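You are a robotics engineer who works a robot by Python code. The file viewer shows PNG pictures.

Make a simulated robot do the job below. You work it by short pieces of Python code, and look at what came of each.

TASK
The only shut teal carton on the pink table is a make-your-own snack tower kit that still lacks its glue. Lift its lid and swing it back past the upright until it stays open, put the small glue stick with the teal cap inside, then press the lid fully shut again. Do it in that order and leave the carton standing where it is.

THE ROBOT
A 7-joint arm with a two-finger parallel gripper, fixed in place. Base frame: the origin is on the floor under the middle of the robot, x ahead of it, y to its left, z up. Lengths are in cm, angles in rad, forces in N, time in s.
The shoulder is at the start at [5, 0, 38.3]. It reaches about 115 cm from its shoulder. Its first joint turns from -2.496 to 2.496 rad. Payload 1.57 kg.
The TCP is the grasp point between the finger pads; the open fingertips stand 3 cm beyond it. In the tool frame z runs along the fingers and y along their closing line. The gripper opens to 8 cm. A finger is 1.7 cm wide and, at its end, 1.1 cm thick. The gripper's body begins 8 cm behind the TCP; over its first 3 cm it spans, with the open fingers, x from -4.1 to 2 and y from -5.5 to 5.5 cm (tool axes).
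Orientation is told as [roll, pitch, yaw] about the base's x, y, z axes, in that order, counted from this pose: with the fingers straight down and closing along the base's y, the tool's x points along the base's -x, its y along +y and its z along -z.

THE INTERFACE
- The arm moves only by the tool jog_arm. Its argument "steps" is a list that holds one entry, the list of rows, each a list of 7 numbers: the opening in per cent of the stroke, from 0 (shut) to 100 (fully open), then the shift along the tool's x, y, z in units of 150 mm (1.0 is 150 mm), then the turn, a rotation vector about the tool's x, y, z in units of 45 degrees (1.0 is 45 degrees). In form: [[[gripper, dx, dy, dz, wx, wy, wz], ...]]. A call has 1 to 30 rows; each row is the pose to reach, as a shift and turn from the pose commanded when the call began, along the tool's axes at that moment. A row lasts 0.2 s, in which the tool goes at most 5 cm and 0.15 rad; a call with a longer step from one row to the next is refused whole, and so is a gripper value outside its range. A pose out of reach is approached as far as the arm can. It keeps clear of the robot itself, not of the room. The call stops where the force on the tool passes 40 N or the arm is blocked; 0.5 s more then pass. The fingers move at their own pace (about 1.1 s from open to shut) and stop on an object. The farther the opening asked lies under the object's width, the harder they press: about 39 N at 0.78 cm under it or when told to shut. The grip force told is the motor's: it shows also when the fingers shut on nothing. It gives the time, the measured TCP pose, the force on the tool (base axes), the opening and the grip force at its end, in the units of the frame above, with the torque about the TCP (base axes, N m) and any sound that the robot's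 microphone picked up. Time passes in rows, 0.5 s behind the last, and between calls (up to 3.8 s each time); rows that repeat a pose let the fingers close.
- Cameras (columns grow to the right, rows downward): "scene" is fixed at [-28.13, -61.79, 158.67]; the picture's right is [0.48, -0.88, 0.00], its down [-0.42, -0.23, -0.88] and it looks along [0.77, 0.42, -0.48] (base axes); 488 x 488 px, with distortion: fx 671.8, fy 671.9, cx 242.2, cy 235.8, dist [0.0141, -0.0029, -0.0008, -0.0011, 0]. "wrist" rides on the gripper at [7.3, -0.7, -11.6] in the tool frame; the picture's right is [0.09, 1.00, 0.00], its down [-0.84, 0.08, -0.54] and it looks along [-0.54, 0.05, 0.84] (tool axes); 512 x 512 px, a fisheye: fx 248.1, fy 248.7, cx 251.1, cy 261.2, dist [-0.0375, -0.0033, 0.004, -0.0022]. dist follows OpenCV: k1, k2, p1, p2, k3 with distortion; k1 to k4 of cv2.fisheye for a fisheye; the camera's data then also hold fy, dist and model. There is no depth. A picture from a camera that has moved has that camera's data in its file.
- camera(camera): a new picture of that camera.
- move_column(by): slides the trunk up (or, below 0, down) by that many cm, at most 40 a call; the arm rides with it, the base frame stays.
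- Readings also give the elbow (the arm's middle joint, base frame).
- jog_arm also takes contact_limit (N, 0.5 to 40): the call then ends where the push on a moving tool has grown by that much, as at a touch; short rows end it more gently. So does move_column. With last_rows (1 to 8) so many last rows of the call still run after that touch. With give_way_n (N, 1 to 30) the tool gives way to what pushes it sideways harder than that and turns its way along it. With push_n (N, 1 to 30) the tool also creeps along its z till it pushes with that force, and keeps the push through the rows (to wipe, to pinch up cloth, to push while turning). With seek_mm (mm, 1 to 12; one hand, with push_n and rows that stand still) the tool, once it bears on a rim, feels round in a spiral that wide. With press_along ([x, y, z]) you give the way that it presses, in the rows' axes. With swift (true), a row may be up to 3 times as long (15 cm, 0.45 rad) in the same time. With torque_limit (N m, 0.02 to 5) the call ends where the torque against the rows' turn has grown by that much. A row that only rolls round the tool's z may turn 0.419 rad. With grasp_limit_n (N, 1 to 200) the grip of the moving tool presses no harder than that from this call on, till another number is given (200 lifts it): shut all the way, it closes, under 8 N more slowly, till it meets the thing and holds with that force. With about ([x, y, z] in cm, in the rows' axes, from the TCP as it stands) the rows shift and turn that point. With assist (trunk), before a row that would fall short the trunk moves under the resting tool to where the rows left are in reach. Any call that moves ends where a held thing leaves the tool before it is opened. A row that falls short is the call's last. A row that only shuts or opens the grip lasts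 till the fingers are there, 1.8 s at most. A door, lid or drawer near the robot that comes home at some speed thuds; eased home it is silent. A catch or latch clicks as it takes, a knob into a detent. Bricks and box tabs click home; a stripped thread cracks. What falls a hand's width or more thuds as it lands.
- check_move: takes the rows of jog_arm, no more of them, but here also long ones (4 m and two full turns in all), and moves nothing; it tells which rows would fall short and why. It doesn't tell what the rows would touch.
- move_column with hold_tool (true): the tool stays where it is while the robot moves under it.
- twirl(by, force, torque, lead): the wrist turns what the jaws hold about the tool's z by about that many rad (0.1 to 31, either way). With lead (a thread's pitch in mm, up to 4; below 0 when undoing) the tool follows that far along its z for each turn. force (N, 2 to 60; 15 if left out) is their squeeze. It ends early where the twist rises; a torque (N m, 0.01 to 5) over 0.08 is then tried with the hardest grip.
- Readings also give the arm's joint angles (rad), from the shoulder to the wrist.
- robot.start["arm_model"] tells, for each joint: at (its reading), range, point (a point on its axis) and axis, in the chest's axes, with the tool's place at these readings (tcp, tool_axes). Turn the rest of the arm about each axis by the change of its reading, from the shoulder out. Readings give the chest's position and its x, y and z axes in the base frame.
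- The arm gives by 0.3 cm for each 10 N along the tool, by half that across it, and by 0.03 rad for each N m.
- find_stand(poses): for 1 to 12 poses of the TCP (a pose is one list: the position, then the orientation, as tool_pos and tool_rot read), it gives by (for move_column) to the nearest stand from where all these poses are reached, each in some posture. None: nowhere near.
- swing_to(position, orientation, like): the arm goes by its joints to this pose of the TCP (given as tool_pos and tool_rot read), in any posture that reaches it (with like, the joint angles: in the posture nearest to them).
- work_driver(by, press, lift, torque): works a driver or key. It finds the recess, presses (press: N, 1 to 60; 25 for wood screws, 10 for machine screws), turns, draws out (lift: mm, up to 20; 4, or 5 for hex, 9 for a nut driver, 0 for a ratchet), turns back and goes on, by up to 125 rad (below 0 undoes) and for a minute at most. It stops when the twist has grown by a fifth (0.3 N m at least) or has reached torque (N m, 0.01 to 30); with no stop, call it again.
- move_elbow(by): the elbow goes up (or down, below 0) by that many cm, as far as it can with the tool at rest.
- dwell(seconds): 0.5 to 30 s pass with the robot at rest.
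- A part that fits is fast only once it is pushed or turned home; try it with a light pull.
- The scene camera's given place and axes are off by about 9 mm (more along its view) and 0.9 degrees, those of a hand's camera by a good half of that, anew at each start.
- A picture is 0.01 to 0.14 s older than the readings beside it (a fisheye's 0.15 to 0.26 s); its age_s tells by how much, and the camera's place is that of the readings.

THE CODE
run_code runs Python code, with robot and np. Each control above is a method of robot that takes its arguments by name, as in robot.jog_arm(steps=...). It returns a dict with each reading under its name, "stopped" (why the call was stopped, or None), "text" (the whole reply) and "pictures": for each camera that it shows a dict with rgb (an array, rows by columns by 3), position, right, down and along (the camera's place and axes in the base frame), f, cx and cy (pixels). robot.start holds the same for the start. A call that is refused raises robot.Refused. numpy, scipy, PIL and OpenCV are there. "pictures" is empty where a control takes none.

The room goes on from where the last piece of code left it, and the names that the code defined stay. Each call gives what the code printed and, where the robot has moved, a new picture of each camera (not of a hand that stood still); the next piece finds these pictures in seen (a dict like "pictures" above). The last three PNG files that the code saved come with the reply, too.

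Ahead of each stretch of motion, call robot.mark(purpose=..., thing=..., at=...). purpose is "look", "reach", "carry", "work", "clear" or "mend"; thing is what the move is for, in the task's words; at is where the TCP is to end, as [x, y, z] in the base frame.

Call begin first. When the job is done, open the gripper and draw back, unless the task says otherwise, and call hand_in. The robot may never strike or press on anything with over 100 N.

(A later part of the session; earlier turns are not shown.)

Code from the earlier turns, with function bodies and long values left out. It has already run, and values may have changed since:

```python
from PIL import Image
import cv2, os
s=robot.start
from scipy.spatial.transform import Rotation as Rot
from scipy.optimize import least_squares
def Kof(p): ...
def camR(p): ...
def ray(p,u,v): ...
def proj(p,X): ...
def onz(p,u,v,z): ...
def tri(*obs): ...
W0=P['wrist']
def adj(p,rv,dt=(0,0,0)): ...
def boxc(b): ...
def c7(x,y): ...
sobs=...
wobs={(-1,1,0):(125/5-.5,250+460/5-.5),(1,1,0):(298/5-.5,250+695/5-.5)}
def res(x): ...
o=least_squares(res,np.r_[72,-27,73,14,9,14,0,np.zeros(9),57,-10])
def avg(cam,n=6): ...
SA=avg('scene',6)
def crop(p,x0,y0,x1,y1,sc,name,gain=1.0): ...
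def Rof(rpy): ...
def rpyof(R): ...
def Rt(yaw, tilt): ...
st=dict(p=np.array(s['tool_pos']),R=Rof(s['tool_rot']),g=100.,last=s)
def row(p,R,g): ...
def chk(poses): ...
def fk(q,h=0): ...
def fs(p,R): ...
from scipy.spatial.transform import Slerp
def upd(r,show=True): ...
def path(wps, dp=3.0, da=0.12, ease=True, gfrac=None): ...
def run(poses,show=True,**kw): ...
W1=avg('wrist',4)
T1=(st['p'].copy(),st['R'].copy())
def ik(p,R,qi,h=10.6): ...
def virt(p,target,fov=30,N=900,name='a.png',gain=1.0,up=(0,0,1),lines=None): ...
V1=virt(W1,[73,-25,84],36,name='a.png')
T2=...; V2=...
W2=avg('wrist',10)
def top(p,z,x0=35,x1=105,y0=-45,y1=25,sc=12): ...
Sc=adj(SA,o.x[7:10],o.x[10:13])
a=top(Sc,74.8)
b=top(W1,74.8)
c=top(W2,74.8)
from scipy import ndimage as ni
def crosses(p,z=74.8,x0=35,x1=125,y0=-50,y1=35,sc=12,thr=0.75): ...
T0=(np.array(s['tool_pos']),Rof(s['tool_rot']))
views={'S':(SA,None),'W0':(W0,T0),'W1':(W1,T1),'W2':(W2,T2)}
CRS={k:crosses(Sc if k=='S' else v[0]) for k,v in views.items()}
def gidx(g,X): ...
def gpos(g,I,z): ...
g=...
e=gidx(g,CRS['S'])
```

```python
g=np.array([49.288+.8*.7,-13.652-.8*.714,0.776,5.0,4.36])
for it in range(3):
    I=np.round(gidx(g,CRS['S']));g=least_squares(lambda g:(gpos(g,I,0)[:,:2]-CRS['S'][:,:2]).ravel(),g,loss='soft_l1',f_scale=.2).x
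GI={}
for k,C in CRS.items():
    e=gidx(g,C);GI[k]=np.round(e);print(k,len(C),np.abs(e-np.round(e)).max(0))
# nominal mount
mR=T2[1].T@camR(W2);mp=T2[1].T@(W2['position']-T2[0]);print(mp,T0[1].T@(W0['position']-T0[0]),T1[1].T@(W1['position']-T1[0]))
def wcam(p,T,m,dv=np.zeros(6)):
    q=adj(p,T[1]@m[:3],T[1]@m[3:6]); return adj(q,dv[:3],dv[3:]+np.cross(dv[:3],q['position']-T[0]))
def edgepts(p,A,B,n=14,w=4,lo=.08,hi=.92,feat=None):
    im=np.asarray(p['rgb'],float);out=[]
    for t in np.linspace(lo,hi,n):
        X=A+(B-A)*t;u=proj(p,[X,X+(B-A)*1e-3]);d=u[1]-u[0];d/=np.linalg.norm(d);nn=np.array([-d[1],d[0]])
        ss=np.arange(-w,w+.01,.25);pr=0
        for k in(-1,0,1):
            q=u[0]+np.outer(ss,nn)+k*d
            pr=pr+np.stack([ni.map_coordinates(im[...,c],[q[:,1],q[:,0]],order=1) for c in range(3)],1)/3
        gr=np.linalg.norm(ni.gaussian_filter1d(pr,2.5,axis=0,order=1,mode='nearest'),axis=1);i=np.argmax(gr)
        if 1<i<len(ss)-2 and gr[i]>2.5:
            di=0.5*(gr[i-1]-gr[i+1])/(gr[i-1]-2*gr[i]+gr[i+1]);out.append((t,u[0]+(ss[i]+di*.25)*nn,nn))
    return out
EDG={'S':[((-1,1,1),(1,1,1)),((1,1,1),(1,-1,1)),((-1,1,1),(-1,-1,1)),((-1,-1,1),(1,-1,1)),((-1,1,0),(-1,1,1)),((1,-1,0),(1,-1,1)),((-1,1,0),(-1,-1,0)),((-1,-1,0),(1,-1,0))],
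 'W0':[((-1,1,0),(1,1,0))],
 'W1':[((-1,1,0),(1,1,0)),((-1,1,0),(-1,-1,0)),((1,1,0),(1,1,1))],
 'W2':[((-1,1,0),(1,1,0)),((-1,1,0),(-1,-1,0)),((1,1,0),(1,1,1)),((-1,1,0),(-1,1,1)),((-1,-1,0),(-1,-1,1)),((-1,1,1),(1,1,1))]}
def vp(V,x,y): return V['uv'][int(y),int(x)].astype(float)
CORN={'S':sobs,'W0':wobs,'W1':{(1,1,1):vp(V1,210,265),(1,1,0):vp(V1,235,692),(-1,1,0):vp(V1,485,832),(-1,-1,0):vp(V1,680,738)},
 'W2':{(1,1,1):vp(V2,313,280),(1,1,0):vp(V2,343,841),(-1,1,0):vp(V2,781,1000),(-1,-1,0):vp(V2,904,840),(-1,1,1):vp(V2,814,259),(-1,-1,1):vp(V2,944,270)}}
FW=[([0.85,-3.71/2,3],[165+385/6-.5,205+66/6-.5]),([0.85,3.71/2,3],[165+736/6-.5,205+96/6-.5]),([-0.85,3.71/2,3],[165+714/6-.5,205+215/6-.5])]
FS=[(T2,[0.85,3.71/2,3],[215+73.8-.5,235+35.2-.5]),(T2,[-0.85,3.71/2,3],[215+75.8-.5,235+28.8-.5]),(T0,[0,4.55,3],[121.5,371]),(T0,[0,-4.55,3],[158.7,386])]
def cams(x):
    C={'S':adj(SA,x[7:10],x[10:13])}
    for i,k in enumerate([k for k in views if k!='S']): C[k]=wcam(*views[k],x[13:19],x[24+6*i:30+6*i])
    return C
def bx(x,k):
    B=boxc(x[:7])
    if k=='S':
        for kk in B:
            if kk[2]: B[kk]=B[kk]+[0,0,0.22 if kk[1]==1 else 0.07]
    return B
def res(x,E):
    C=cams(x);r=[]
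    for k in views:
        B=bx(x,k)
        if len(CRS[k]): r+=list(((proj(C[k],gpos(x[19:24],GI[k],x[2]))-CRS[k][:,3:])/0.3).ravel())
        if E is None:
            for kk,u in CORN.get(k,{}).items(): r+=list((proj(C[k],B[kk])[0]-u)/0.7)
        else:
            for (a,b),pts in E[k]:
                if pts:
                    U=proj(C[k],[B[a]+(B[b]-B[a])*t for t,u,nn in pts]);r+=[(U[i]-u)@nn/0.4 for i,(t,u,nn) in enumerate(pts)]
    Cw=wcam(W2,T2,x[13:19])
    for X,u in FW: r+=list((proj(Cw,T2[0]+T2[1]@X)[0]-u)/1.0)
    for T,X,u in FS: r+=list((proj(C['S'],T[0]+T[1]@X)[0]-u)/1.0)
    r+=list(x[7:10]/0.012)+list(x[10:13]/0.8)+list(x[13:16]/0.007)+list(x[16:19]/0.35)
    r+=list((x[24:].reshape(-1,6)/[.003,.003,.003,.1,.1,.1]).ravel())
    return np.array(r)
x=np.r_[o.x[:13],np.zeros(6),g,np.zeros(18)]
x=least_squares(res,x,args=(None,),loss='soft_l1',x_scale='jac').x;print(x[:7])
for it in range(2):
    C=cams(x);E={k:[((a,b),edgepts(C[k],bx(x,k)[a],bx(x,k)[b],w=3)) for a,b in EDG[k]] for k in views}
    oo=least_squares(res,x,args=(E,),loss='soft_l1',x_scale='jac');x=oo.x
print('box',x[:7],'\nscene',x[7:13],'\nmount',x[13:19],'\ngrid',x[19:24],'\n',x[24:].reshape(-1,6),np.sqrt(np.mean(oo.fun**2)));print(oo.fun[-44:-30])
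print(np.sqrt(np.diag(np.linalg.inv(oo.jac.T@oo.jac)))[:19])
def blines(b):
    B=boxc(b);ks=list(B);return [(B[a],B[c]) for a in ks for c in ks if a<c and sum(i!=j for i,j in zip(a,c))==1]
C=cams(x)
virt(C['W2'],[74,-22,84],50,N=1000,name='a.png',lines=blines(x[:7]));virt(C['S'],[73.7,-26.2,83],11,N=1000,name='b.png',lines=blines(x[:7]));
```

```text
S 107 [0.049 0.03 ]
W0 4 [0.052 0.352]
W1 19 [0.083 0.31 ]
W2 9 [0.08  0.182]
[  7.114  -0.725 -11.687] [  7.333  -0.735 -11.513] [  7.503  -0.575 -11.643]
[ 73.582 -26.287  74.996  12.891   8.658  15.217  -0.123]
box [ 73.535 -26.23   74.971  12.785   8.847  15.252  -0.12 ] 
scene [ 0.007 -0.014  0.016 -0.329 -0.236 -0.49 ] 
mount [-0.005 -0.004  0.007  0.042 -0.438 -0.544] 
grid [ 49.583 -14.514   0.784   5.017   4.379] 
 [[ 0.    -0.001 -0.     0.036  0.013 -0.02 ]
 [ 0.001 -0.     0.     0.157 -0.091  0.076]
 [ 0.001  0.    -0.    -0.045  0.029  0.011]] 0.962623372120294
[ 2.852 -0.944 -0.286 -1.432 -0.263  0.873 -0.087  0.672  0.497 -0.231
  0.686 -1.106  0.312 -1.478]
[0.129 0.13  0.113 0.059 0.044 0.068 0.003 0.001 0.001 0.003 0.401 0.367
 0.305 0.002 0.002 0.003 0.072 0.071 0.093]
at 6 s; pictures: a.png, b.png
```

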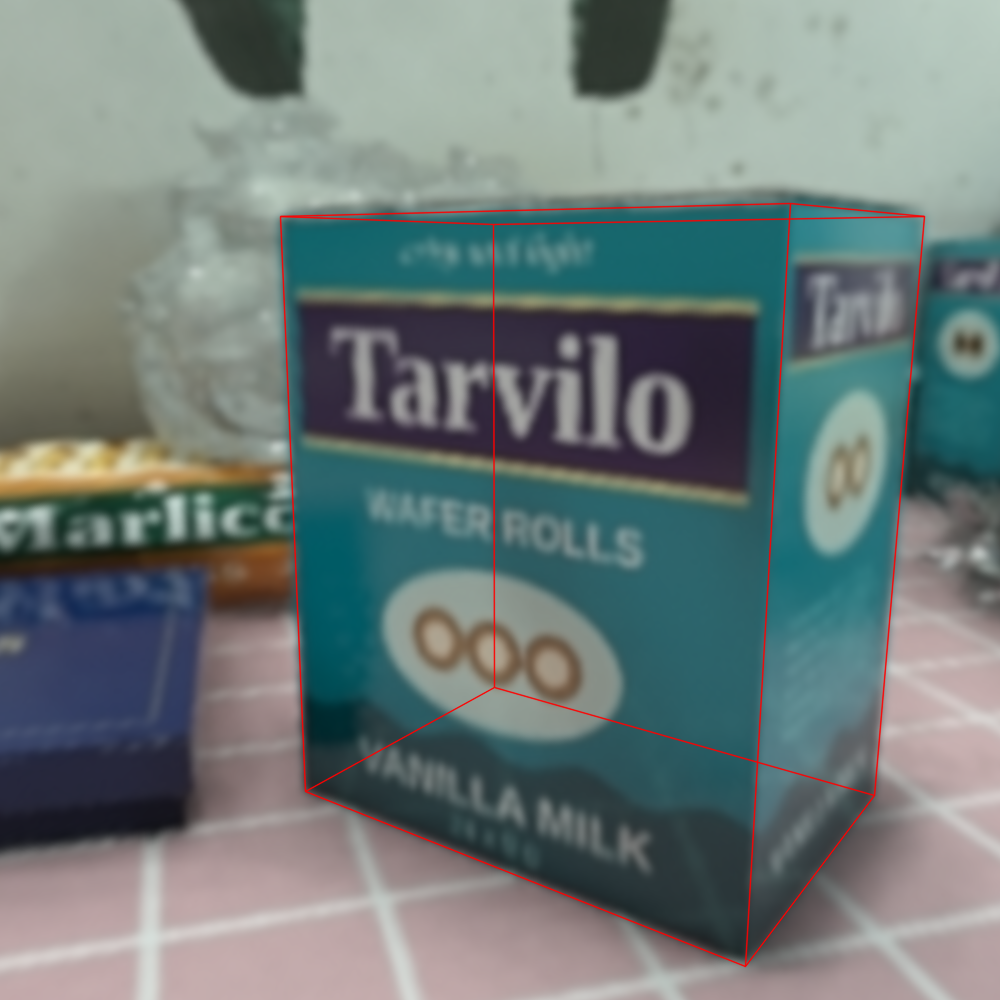

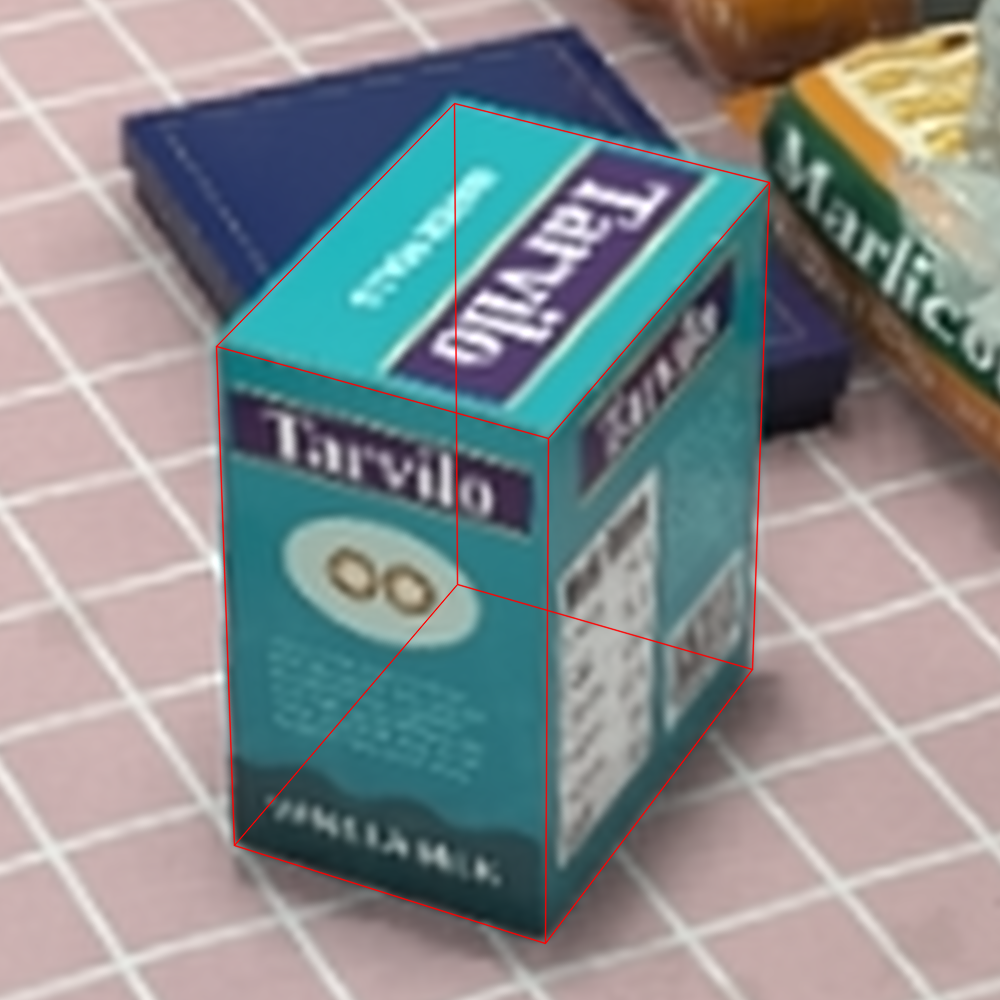

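```python
BX=x[:7].copy();MNT=x[13:19].copy();SCN=x[7:13].copy()
def cf(a,b,h,B=None):
    B=BX if B is None else B
    u=np.array([np.cos(B[6]),np.sin(B[6]),0]);v=np.array([-u[1],u[0],0])
    return np.array([B[0],B[1],B[2]+B[5]+h])+a*u+b*v
def inv(X,B=None):
    B=BX if B is None else B
    u=np.array([np.cos(B[6]),np.sin(B[6]),0]);v=np.array([-u[1],u[0],0]);d=np.array(X)-cf(0,0,0,B);return np.array([d@u,d@v,d[2]])
HL,HW=6.37,4.40;HD=np.degrees(BX[6]);EU=np.array([-.85,0,3.])
def tp(X,R,E=EU): return np.array(X)-R@E
# keep the commanded pose myself; the readings are noisy
def upd(r,show=True,cmd=None):
    st['m']=(np.array(r['tool_pos']),Rof(r['tool_rot']));st['last']=r
    if cmd is not None and not r['stopped']: st['p'],st['R']=np.array(cmd[0],float),cmd[1]
    else: st['p'],st['R']=st['m']
    if show: print(r['text']);print('meas-cmd',st['m'][0]-st['p'],Rot.from_matrix(st['m'][1]@st['R'].T).as_rotvec())
    return r
def run(poses,show=True,**kw):
    r=robot.jog_arm(steps=[[row(*q) for q in poses]],**kw);st['g']=poses[-1][2]
    return upd(r,show,poses[-1])
def bez(ctrl,R,g,dp=3.0,da=0.12,gend=0.8):
    from scipy.special import comb
    Pc=np.array([st['p']]+[np.array(c,float) for c in ctrl]);m=len(Pc)-1
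    B=lambda t:sum(comb(m,i)*t**i*(1-t)**(m-i)*Pc[i] for i in range(m+1))
    tt=np.linspace(0,1,200);Q=np.array([B(t) for t in tt]);sl=np.r_[0,np.cumsum(np.linalg.norm(np.diff(Q,axis=0),axis=1))]
    n=int(np.ceil(max(sl[-1]/dp,Rot.from_matrix(st['R'].T@R).magnitude()/da)));w=np.r_[.35,.7,np.ones(max(n-2,0)),.7,.35];f=np.minimum(np.cumsum(w)/w.sum(),1)
    S=Slerp([0,1],Rot.from_matrix([st['R'],R]))
    return [(B(np.interp(a*sl[-1],sl,tt)),S(a).as_matrix(),float(st['g']+(g-st['g'])*min(1,a/gend))) for a in f]
Rl=Rt(HD,50);vb=HW-1.8
pre=tp(cf(-HL-1.0,vb,-0.45),Rl)
ps=bez([[62,-16.5,93.5],pre],Rl,0,gend=0.7)
for p,R,g_ in ps: print(inv(p+R@EU),round(g_),'cam',p+R@[7.3,-.7,-11.6])
arc=[(tp(cf(-HL+2,-HW+6*np.cos(a),6*np.sin(a)),Rt(HD,t),[0,0,3]),Rt(HD,t),0) for a,t in zip(np.radians([20,45,70,90,110,130,150]),[54,60,65,68,68,68,68])]
print(chk(ps+[(tp(cf(-HL+1.2,vb,1.2),Rl),Rl,0)]+arc))
```

```text
[-3.302  9.874  2.888] 43 cam [62.664 -2.297 89.308]
[-3.982  9.5    2.816] 38 cam [60.862 -3.197 89.767]
[-4.932  8.917  2.674] 31 cam [58.415 -4.684 90.413]
[-5.835  8.256  2.475] 23 cam [56.155 -6.419 91.026]
[-6.65   7.495  2.206] 16 cam [54.134 -8.412 91.583]
[-7.316  6.618  1.849] 9 cam [ 52.427 -10.669  92.055]
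[-7.752  5.636  1.393] 2 cam [ 51.128 -13.169  92.419]
[-7.898  4.601  0.843] 0 cam [ 50.313 -15.846  92.67 ]
[-7.758  3.588  0.228] 0 cam [ 49.995 -18.604  92.826]
[-7.522  2.919 -0.222] 0 cam [ 50.042 -20.539  92.892]
[-7.37  2.6  -0.45] 0 cam [ 50.14  -21.502  92.914]
every row is in reach
at 6 s; pictures: scene, wrist
```

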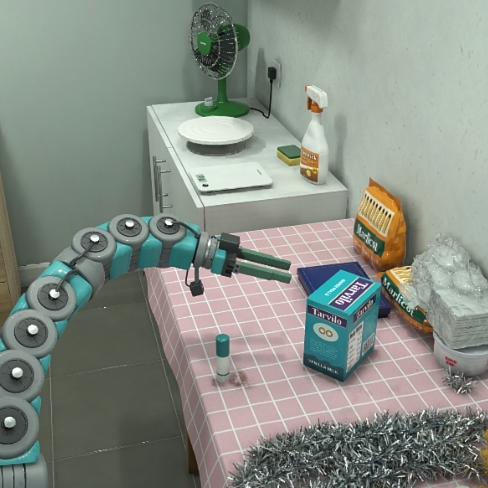

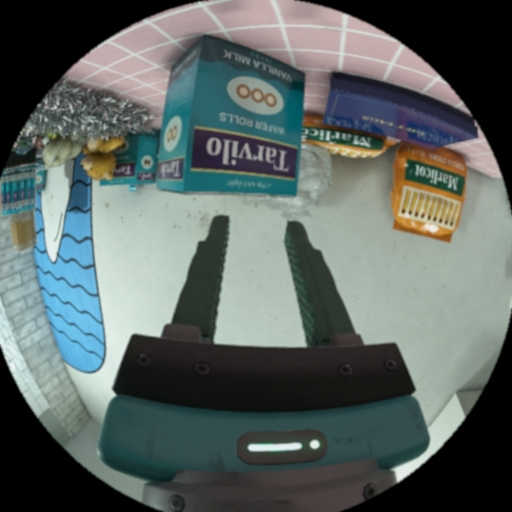

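```python
robot.mark(purpose='reach',thing="the teal carton's lid",at=[float(a) for a in pre])
ps=bez([[61.2,-17,93.3],pre],Rl,0,gend=0.6)
run(ps)
W3=avg('wrist',8);S3=avg('scene',3);T3=st['m']
Wc=wcam(W3,T3,MNT)
virt(Wc,cf(-HL,0,-5),70,N=1000,name='a.png',lines=blines(BX))
virt(Wc,cf(-HL,2,0),24,N=1000,name='b.png',gain=1.2)
virt(adj(S3,SCN[:3],SCN[3:]),cf(-HL,1,0),9,N=900,name='c.png');
```

```text
t: 8.7
tool_pos: [63.81, -22.51, 90.94]
tool_rot: [0.003, -0.878, -0.12]
force: [-1.0, 0.0, -0.4]
wrist_torque: [0.04, 0.04, 0.0]
finger_gap: 0.0
grip_force: 30.8
joint angles: [0.052, 0.037, 0.264, 0.302, -0.417, 0.3, -0.145]
elbow: [20.7, -15.02, 105.35]
joints allow a turn about the tool's z of: [3.665, -3.142]
trunk travel left (down, up): [-20.9, 0.1]
chest position: [0.14, -0.03, 57.44]
chest axes: [[1.0, 0.0, -0.0009], [0.0, 1.0, 0.0], [0.0009, 0.0, 1.0]]
meas-cmd [ 0.106 -0.081 -0.11 ] [ 0.001 -0.006  0.002]
at 9 s; pictures: scene, wrist, a.png, b.png, c.png
```

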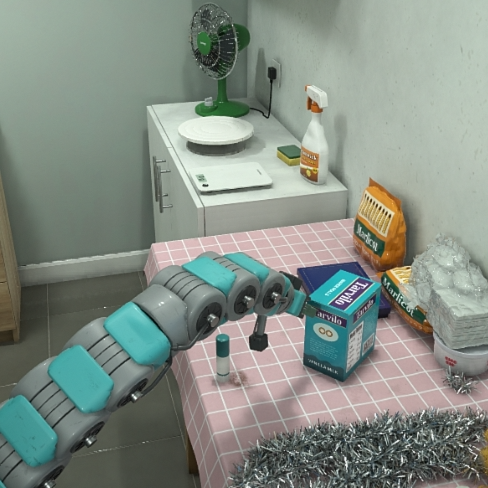

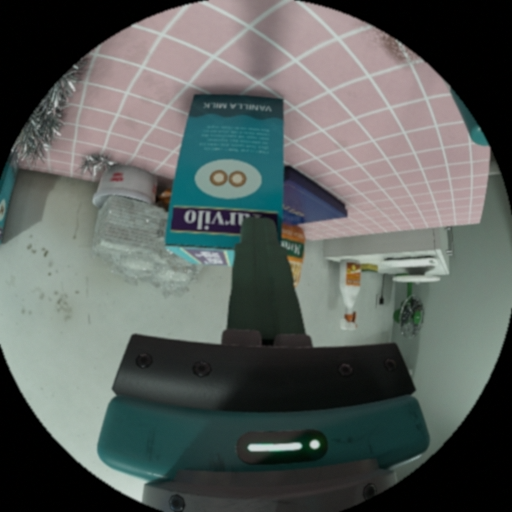

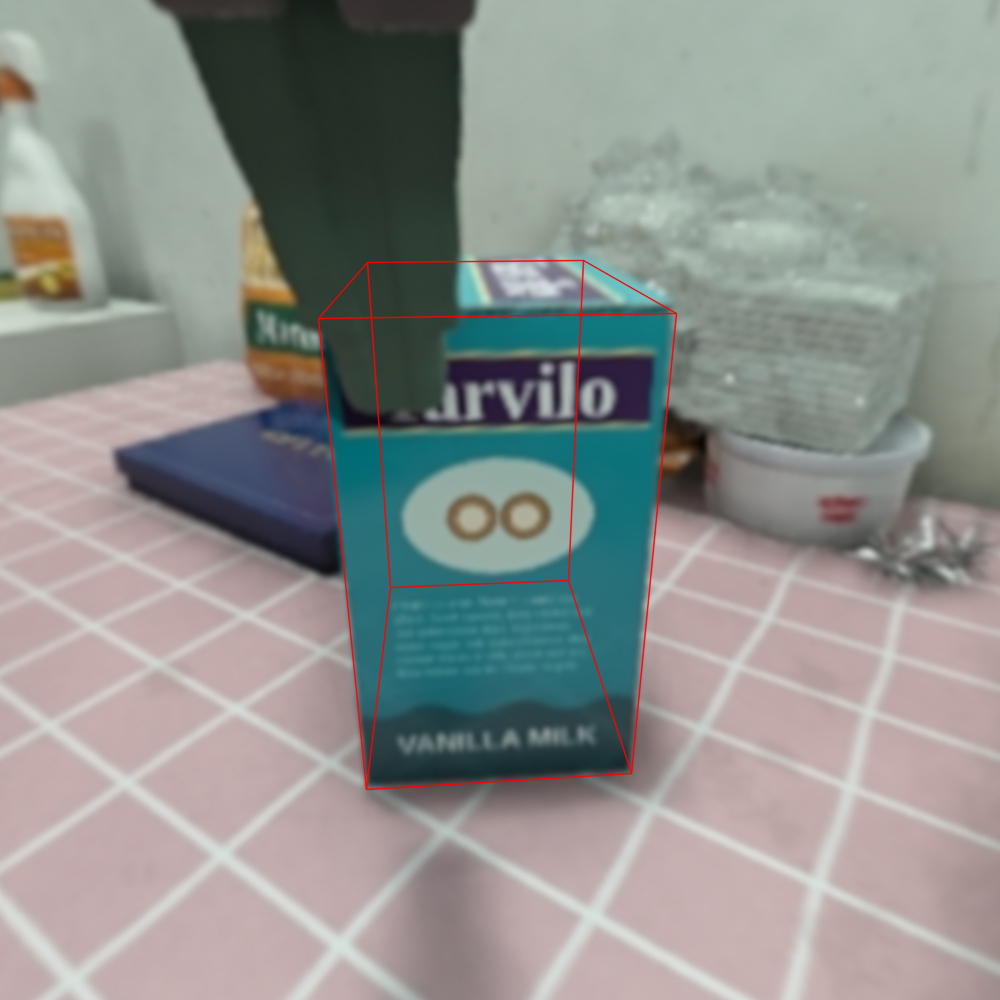

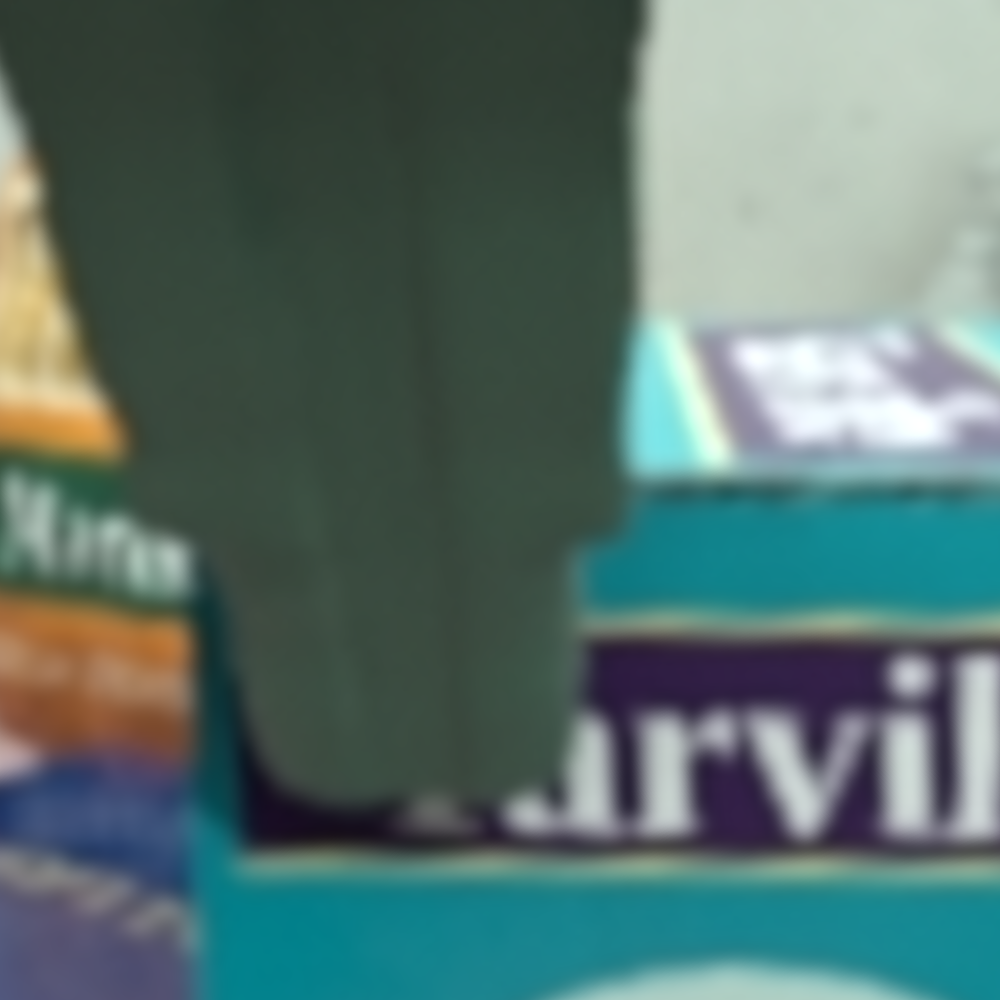

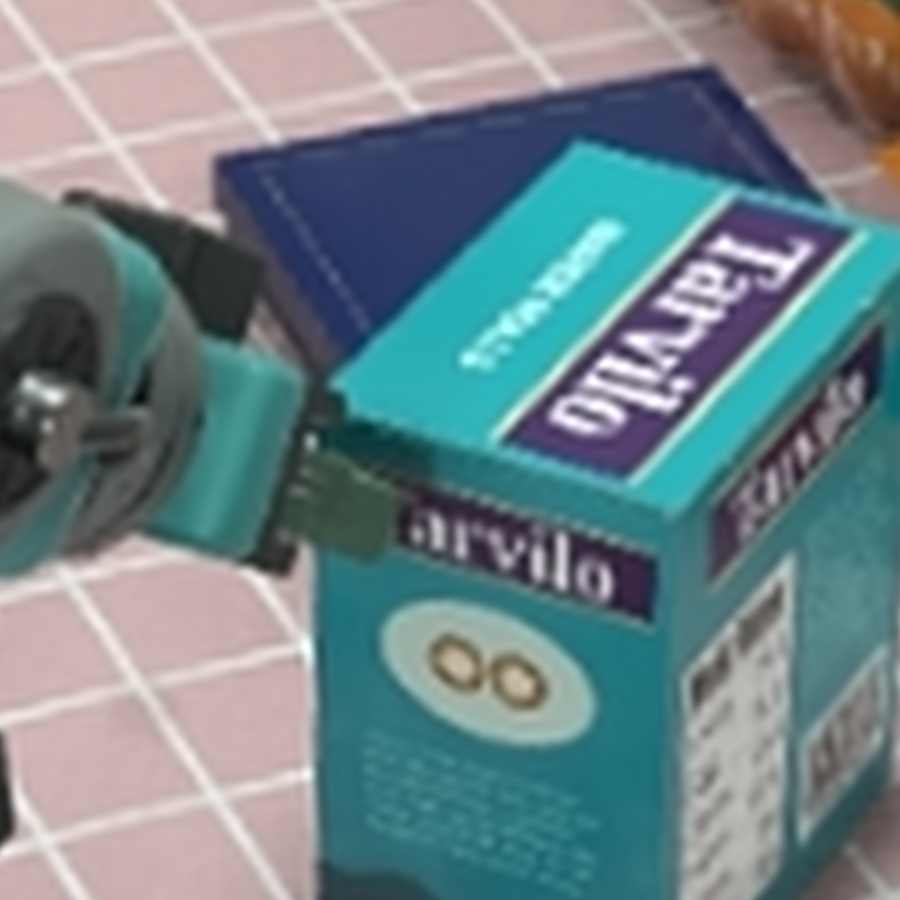

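```python
def addview(k,W,T,edges):
    global x,oo,E
    views[k]=(W,T);EDG[k]=edges;x=np.r_[x,np.zeros(6)]
    CRS[k]=crosses(wcam(W,T,x[13:19]),z=x[2]);e=gidx(x[19:24],CRS[k]);ok=np.abs(e-np.round(e)).max(1)<0.3;CRS[k]=CRS[k][ok];GI[k]=np.round(e[ok]);print(len(CRS[k]))
    for it in range(2):
        C=cams(x);E={kk:[((a,b),edgepts(C[kk],bx(x,kk)[a],bx(x,kk)[b],w=3,hi=.75 if kk==k and a[2]!=b[2] else .92)) for a,b in EDG[kk]] for kk in views}
        oo=least_squares(res,x,args=(E,),loss='soft_l1',x_scale='jac');x=oo.x
    print('box',x[:7],'\nscene',x[7:13],'\nmount',x[13:19],'\n',x[24:].reshape(-1,6),np.sqrt(np.mean(oo.fun**2)))
addview('W3',W3,T3,[((-1,1,0),(-1,-1,0)),((-1,1,0),(-1,1,1)),((-1,-1,0),(-1,-1,1))])
BX=x[:7].copy();MNT=x[13:19].copy();SCN=x[7:13].copy();C=cams(x);dv=x[-6:]
Rtrue=Rot.from_rotvec(dv[:3]).as_matrix()@T3[1];ptrue=T3[0]+dv[3:]
print('edge true',inv(ptrue+Rtrue@EU),'edge cmd',inv(st['p']+st['R']@EU))
ln=blines(BX)+[(ptrue+Rtrue@[a,-1,3],ptrue+Rtrue@[a,1,3]) for a in(-.85,.85)]
virt(C['W3'],cf(-HL,0,0),36,N=1000,name='a.png',gain=1.2,lines=ln)
virt(adj(S3,SCN[:3],SCN[3:]),cf(-HL,1,0),7,N=900,name='c.png',lines=ln);
```

```text
43
box [ 73.566 -26.181  74.999  12.775   8.814  15.228  -0.122] 
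scene [ 0.007 -0.014  0.017 -0.244 -0.217 -0.465] 
mount [-0.005 -0.006  0.007  0.082 -0.444 -0.565] 
 [[ 0.001 -0.    -0.     0.044 -0.003 -0.024]
 [ 0.     0.     0.001  0.14  -0.113  0.045]
 [ 0.001  0.001 -0.001  0.023  0.02   0.011]
 [ 0.002 -0.002 -0.    -0.086  0.015  0.015]] 0.9404855136768617
edge true [-7.362  2.481 -0.529] edge cmd [-7.399  2.534 -0.455]
at 9 s; pictures: a.png, c.png
```

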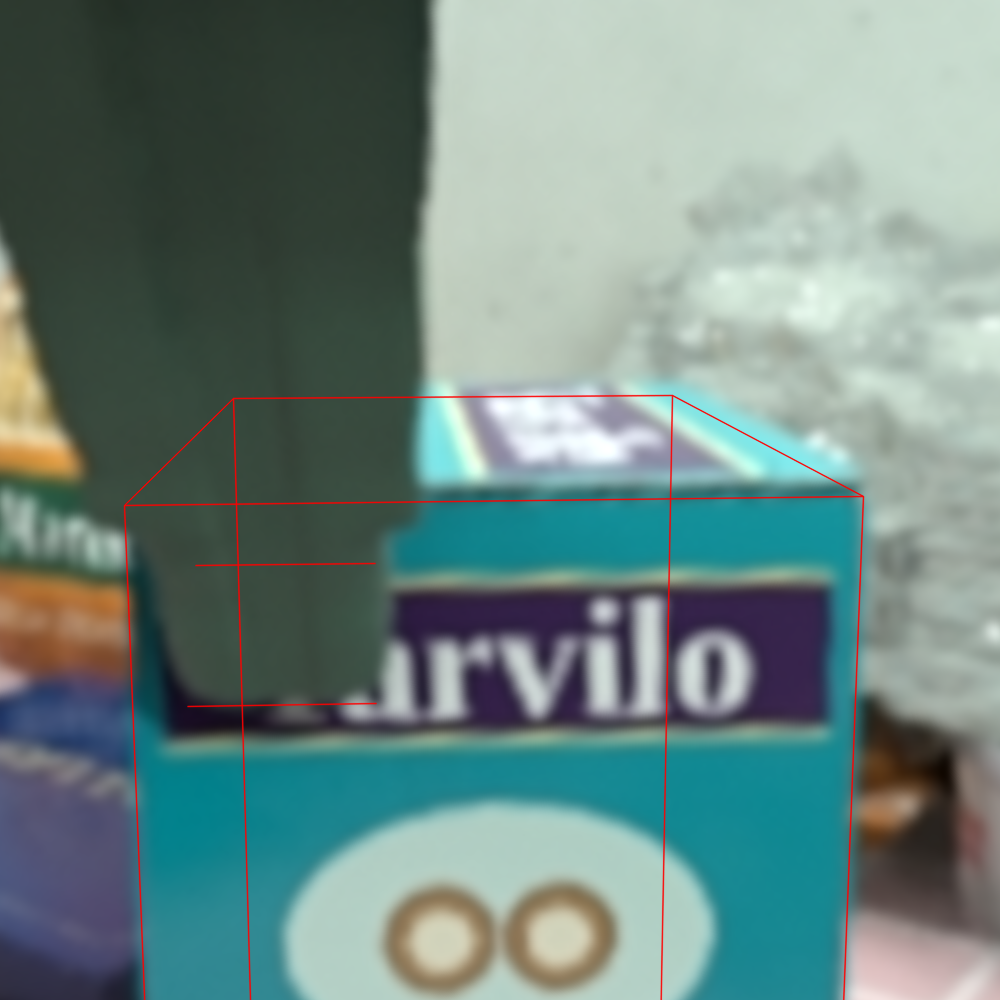

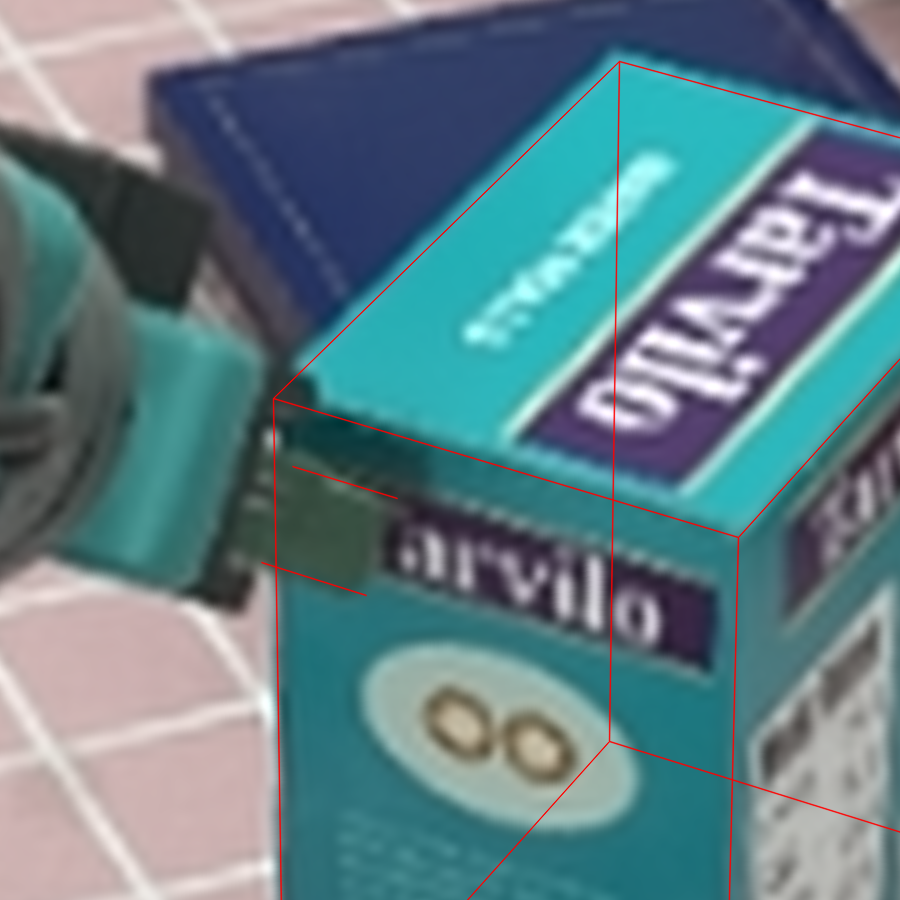

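```python
HL,HW=6.39,4.40;off=np.array([-.04,.05,.07])
def ec(a,b,h,R): return tp(cf(*(np.array([a,b,h])+off)),R)
wp=[(ec(-HL-0.15,2.7,-0.35,Rl),Rl,0),(ec(-HL+0.8,2.7,0.75,Rl),Rl,0)]
robot.mark(purpose='work',thing="the teal carton's lid",at=[float(a) for a in wp[-1][0]])
ps=path(wp,dp=0.2);print(len(ps))
run(ps,contact_limit=5)
def look(n=4,tgt=None,fw=50,fs=11):
    global Wn,Sn
    Wn=wcam(avg('wrist',n),st['m'],MNT);Sn=adj(avg('scene',2),SCN[:3],SCN[3:])
    virt(Wn,cf(-HL,0,-2) if tgt is None else tgt,fw,N=1000,name='a.png',gain=1.15,lines=blines(BX))
    virt(Sn,cf(0,0,-4),fs,N=900,name='c.png',lines=blines(BX))
look()
```

```text
14
t: 12.5
tool_pos: [65.33, -22.44, 92.25]
tool_rot: [0.003, -0.876, -0.12]
force: [0.2, 0.1, 0.4]
wrist_torque: [-0.01, -0.01, -0.01]
finger_gap: 0.0
grip_force: 30.7
joint angles: [0.012, 0.056, 0.258, 0.269, -0.396, 0.321, -0.164]
elbow: [22.66, -14.46, 105.54]
joints allow a turn about the tool's z of: [3.491, -2.967]
trunk travel left (down, up): [-20.9, 0.1]
chest position: [0.15, -0.03, 57.44]
chest axes: [[1.0, 0.0, -0.0011], [0.0, 1.0, 0.0], [0.0011, 0.0, 1.0]]
meas-cmd [-0.157 -0.011 -0.075] [ 0.002 -0.004  0.002]
at 12 s; pictures: scene, wrist, a.png, c.png
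```

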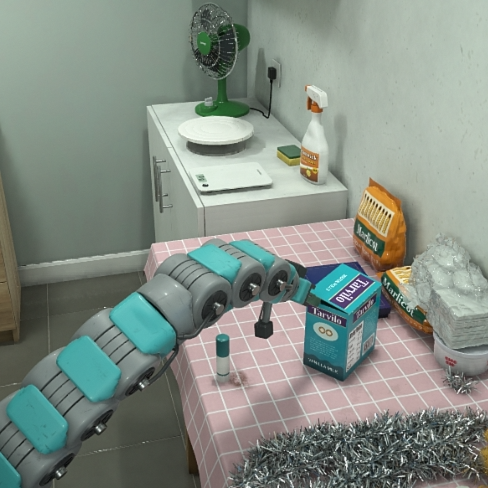

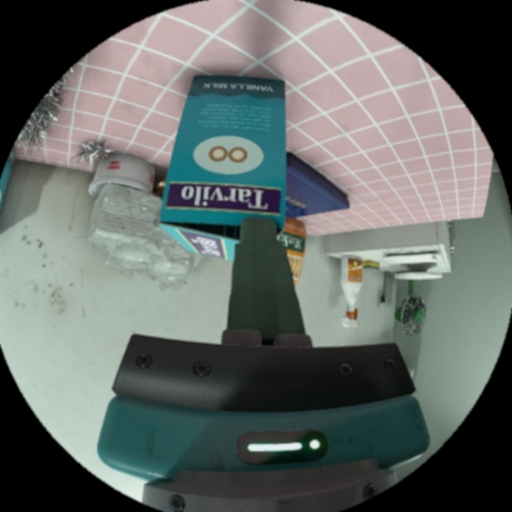

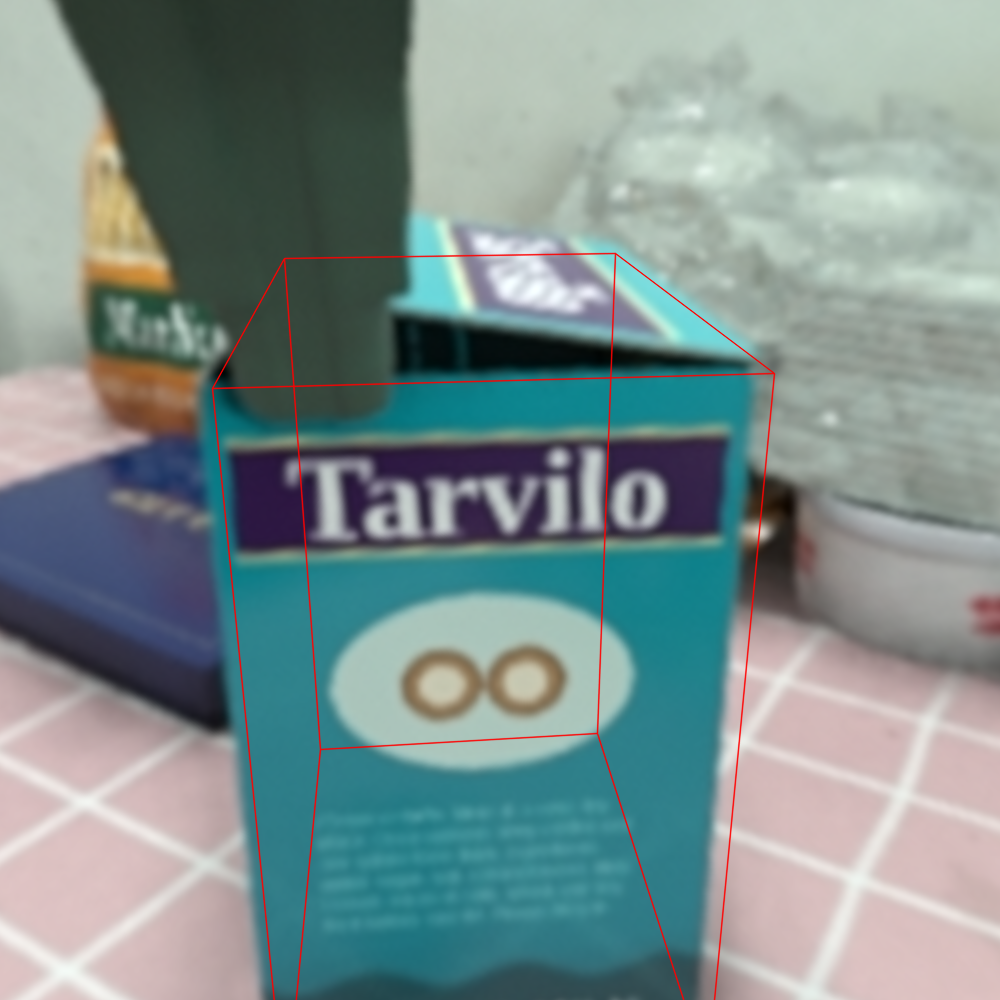

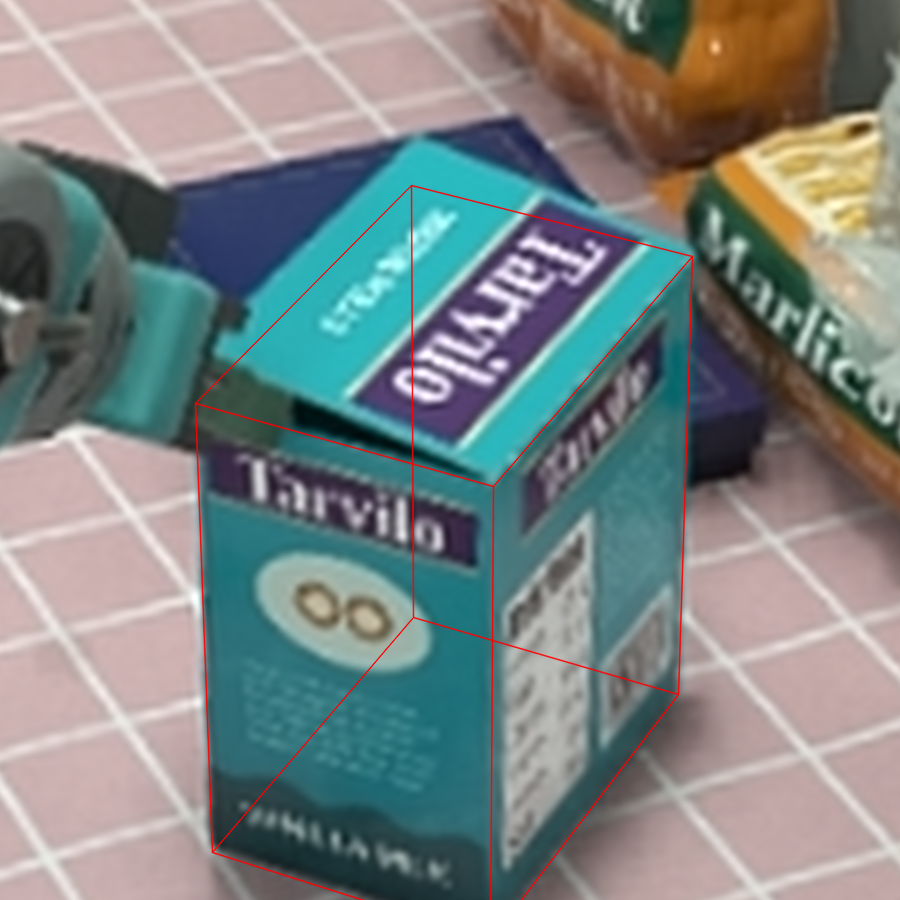

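```python
def refit(items,B0):
    B=B0.copy()
    for w in(6,4,2.5):
        Bc=boxc(B);EE=[(p,a,b,edgepts(p,Bc[a],Bc[b],w=w if p['model']=='fisheye' else min(w,3),hi=.75 if a[2]!=b[2] else .92)) for p,eds in items for a,b in eds]
        def f(y):
            Bn=B.copy();Bn[[0,1,6]]=y;Bc=boxc(Bn);r=[]
            for p,a,b,pts in EE:
                if pts:
                    U=proj(p,[Bc[a]+(Bc[b]-Bc[a])*t for t,u,nn in pts]);r+=[(U[i]-u)@nn/0.4 for i,(t,u,nn) in enumerate(pts)]
            return np.array(r)
        o_=least_squares(f,B[[0,1,6]],loss='soft_l1');B[[0,1,6]]=o_.x
    print('carton',B[[0,1]],np.degrees(B[6]),'rms',np.sqrt(np.mean(o_.fun**2)));return B
ES=[((-1,1,0),(-1,1,1)),((1,-1,0),(1,-1,1)),((-1,1,0),(-1,-1,0)),((-1,-1,0),(1,-1,0))]
BX0=BX.copy()
BX=refit([(Sn,ES),(Wn,EDG['W3'])],BX);HD=np.degrees(BX[6])
print(inv(st['p']+st['R']@EU))
def lidpose(th,r,tilt,dep=0.0):
    t=np.radians(th);n=np.array([-np.sin(t),np.cos(t)]);d=1.1*abs(np.sin(t))+(0.85/np.sin(np.radians(tilt)) if th<90 else 1.45)*abs(np.cos(t))
    Q=np.array([-HW,0])+r*np.array([np.cos(t),np.sin(t)])-d*n;R=Rt(HD,tilt)
    return (tp(cf(-HL+dep,*Q),R,[0,0,1.3]),R,0)
wp=[(ec(-HL+1.0,2.5,1.7,Rt(HD,52)),Rt(HD,52),0)]+[lidpose(th,r,t) for th,r,t in[(33,6.8,55),(45,6.6,58),(57,6.4,61),(69,6.3,63),(80,6.3,65),(90,6.3,66),(102,6.3,66)]]
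for p,R,_ in wp: print(inv(p+R@EU),inv(p+R@[.85,0,3]))
ps=path(wp,dp=0.65);print(len(ps),chk(ps))
```

```text
carton [ 73.799 -26.079] -8.384417401891328 rms 0.9033501729941286
[-5.912  2.475  0.82 ]
[-5.43  2.55  1.77] [-6.477  2.55   0.43 ]
[-4.51   2.103  2.192] [-5.485  2.103  0.8  ]
[-4.498  1.318  3.436] [-5.399  1.318  1.994]
[-4.491  0.303  4.496] [-5.315  0.303  3.009]
[-4.489 -0.864  5.377] [-5.261 -0.864  3.862]
[-4.49  -2.079  6.04 ] [-5.209 -2.079  4.499]
[-4.491 -3.3    6.385] [-5.183 -3.3    4.832]
[-4.491 -4.363  6.534] [-5.183 -4.363  4.981]
17 every row is in reach
at 12 s; pictures: scene, wrist
```

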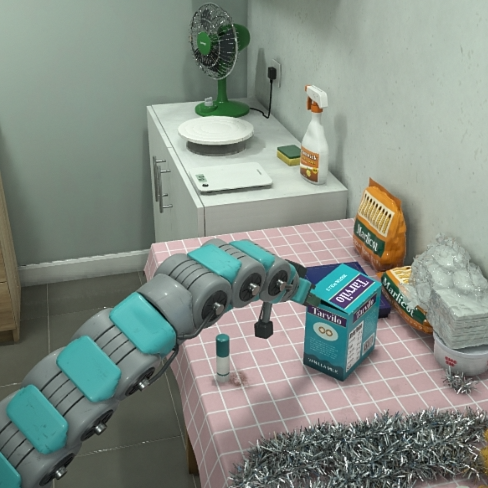

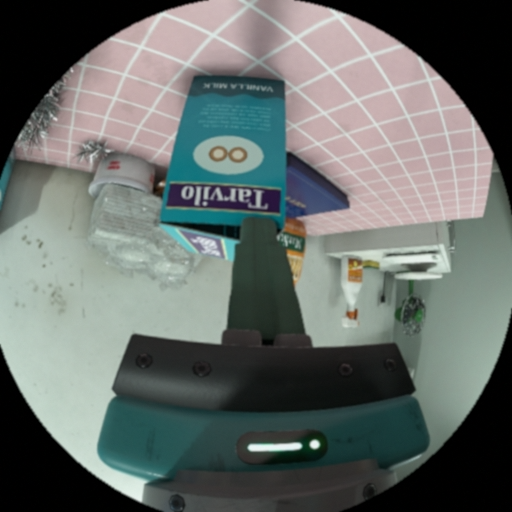

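```python
wp=[(ec(-HL+0.95,2.4,1.7,Rt(HD,52)),Rt(HD,52),0)]+[lidpose(*a) for a in[(35,6.8,55,-.55),(46,6.6,58,-.3),(57,6.4,61,-.1),(69,6.3,63),(80,6.3,65),(90,6.3,66),(102,6.3,66)]]
ps=path(wp,dp=0.6)
robot.mark(purpose='work',thing="the teal carton's lid",at=[float(a) for a in wp[-1][0]])
run(ps,contact_limit=5);look(fw=65,fs=13)
```

```text
t: 16.8
tool_pos: [65.68, -29.36, 96.99]
tool_rot: [0.001, -1.157, -0.142]
force: [0.9, 0.8, -0.4]
wrist_torque: [0.01, 0.0, -0.01]
finger_gap: 0.0
grip_force: 30.5
joint angles: [0.031, 0.037, 0.346, 0.276, -0.436, 0.229, -0.295]
elbow: [19.95, -18.92, 103.55]
joints allow a turn about the tool's z of: [3.84, -2.967]
trunk travel left (down, up): [-20.9, 0.1]
chest position: [0.14, -0.05, 57.44]
chest axes: [[1.0, 0.0, -0.0009], [0.0, 1.0, 0.0004], [0.0009, -0.0004, 1.0]]
meas-cmd [ 0.013 -0.07  -0.215] [-0.    -0.005  0.005]
at 17 s; pictures: scene, wrist, a.png, c.png
```

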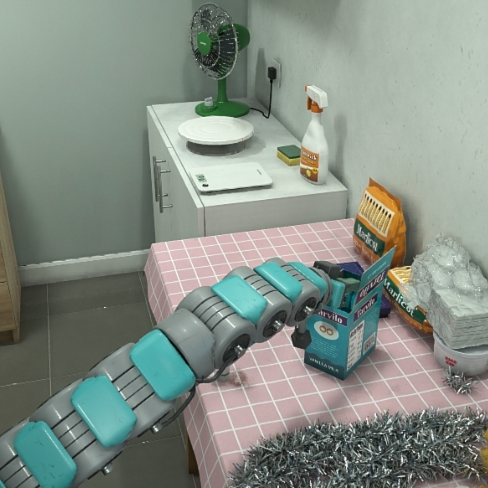

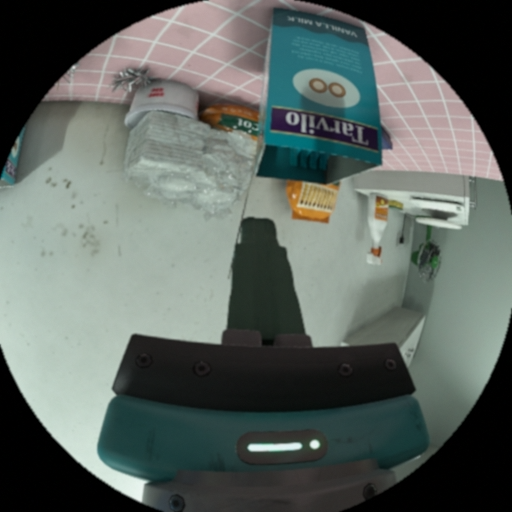

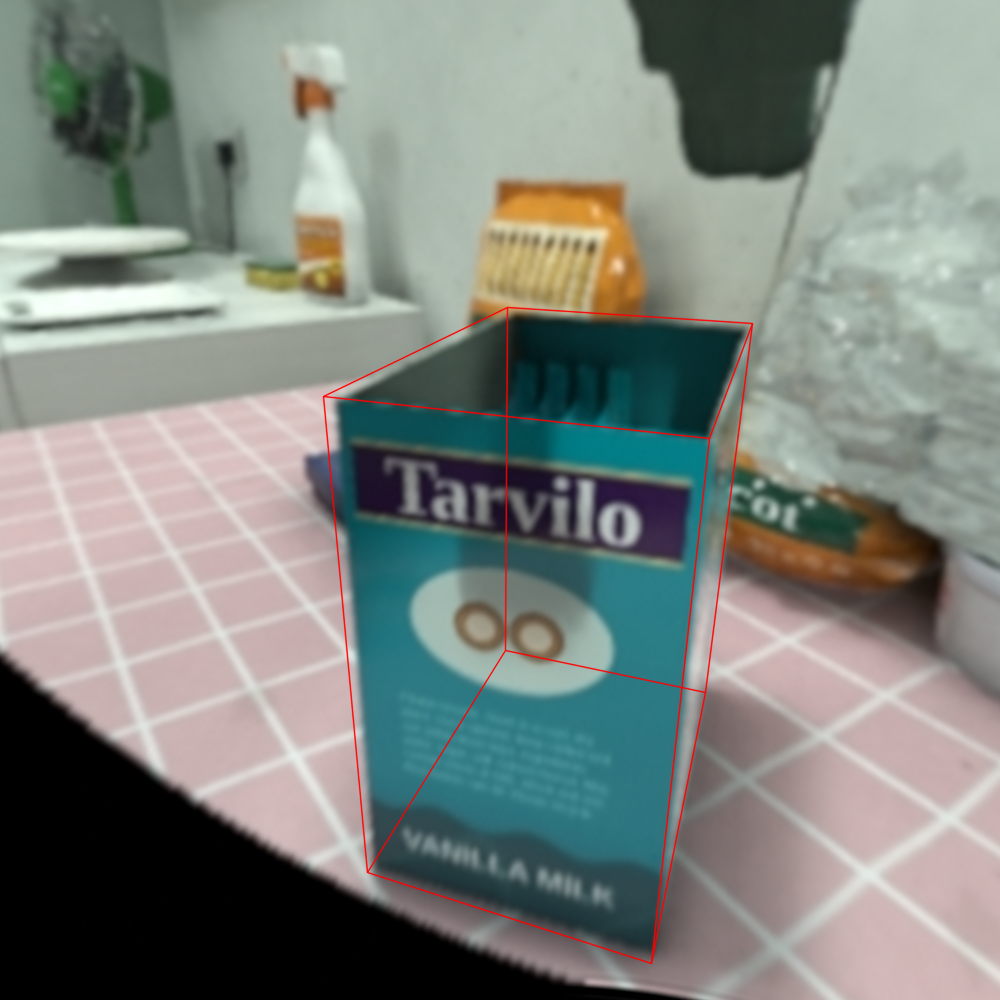

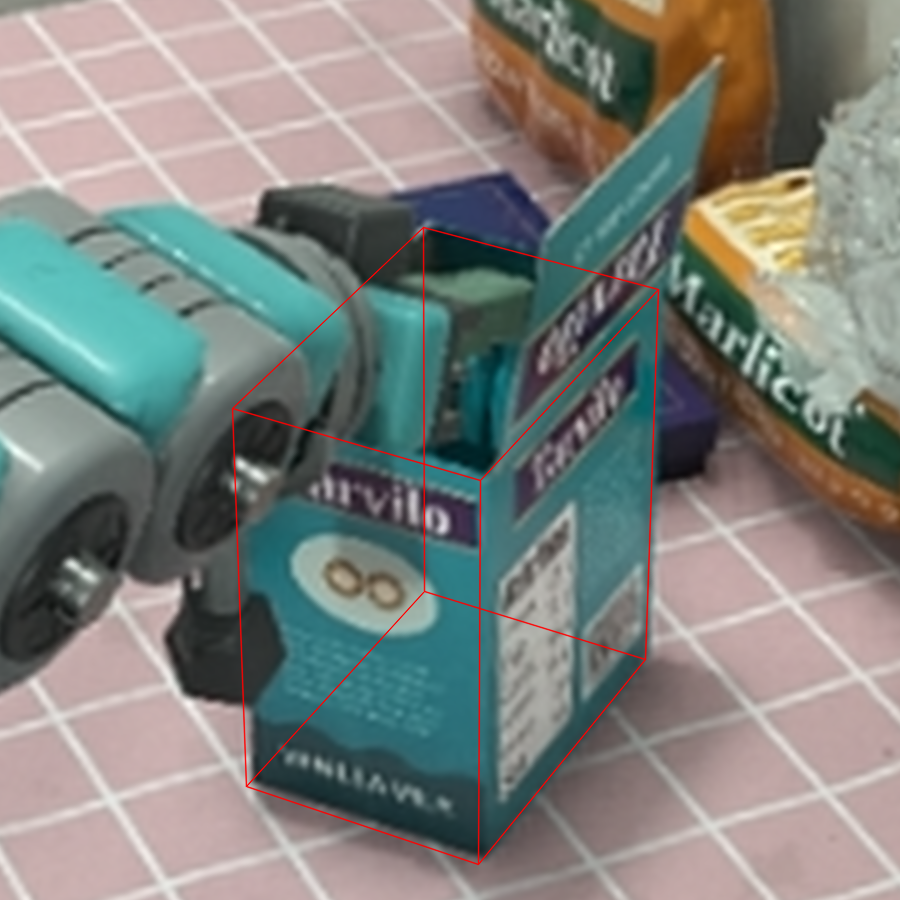

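```python
W4,S4=Wn,Sn
BX=refit([(Sn,ES[1:]),(Wn,EDG['W3'][:2]+[((-1,1,1),(-1,-1,1))])],BX)
wp=[lidpose(*a) for a in[(110,6.3,66,-.15),(118,6.3,66,-.1),(126,6.3,66,-.1)]]
print(inv(st['p']),[inv(w[0]) for w in wp])
ps=path(wp,dp=0.55)
robot.mark(purpose='work',thing="the teal carton's lid",at=[float(a) for a in wp[-1][0]])
run(ps,contact_limit=4);look(fw=65,fs=13)
```

```text
carton [ 74.002 -26.224] -7.846423957114986 rms 1.1617337529163805
[-7.839 -4.175  6.977] [array([-7.728, -5.106,  6.972]), array([-7.678, -5.888,  6.867]), array([-7.678, -6.682,  6.65 ])]
t: 18.8
tool_pos: [65.51, -31.85, 96.77]
tool_rot: [0.001, -1.157, -0.144]
force: [-1.0, 0.1, 0.3]
wrist_torque: [-0.01, 0.03, 0.02]
finger_gap: 0.0
grip_force: 30.5
joint angles: [0.007, 0.044, 0.377, 0.253, -0.435, 0.244, -0.365]
elbow: [20.14, -20.08, 102.65]
joints allow a turn about the tool's z of: [3.84, -2.793]
trunk travel left (down, up): [-20.9, 0.1]
chest position: [0.14, -0.06, 57.44]
chest axes: [[1.0, 0.0, -0.0009], [0.0, 1.0, 0.0004], [0.0009, -0.0004, 1.0]]
meas-cmd [ 0.026 -0.054 -0.107] [-0.    -0.005  0.003]
at 19 s; pictures: scene, wrist, a.png, c.png
```

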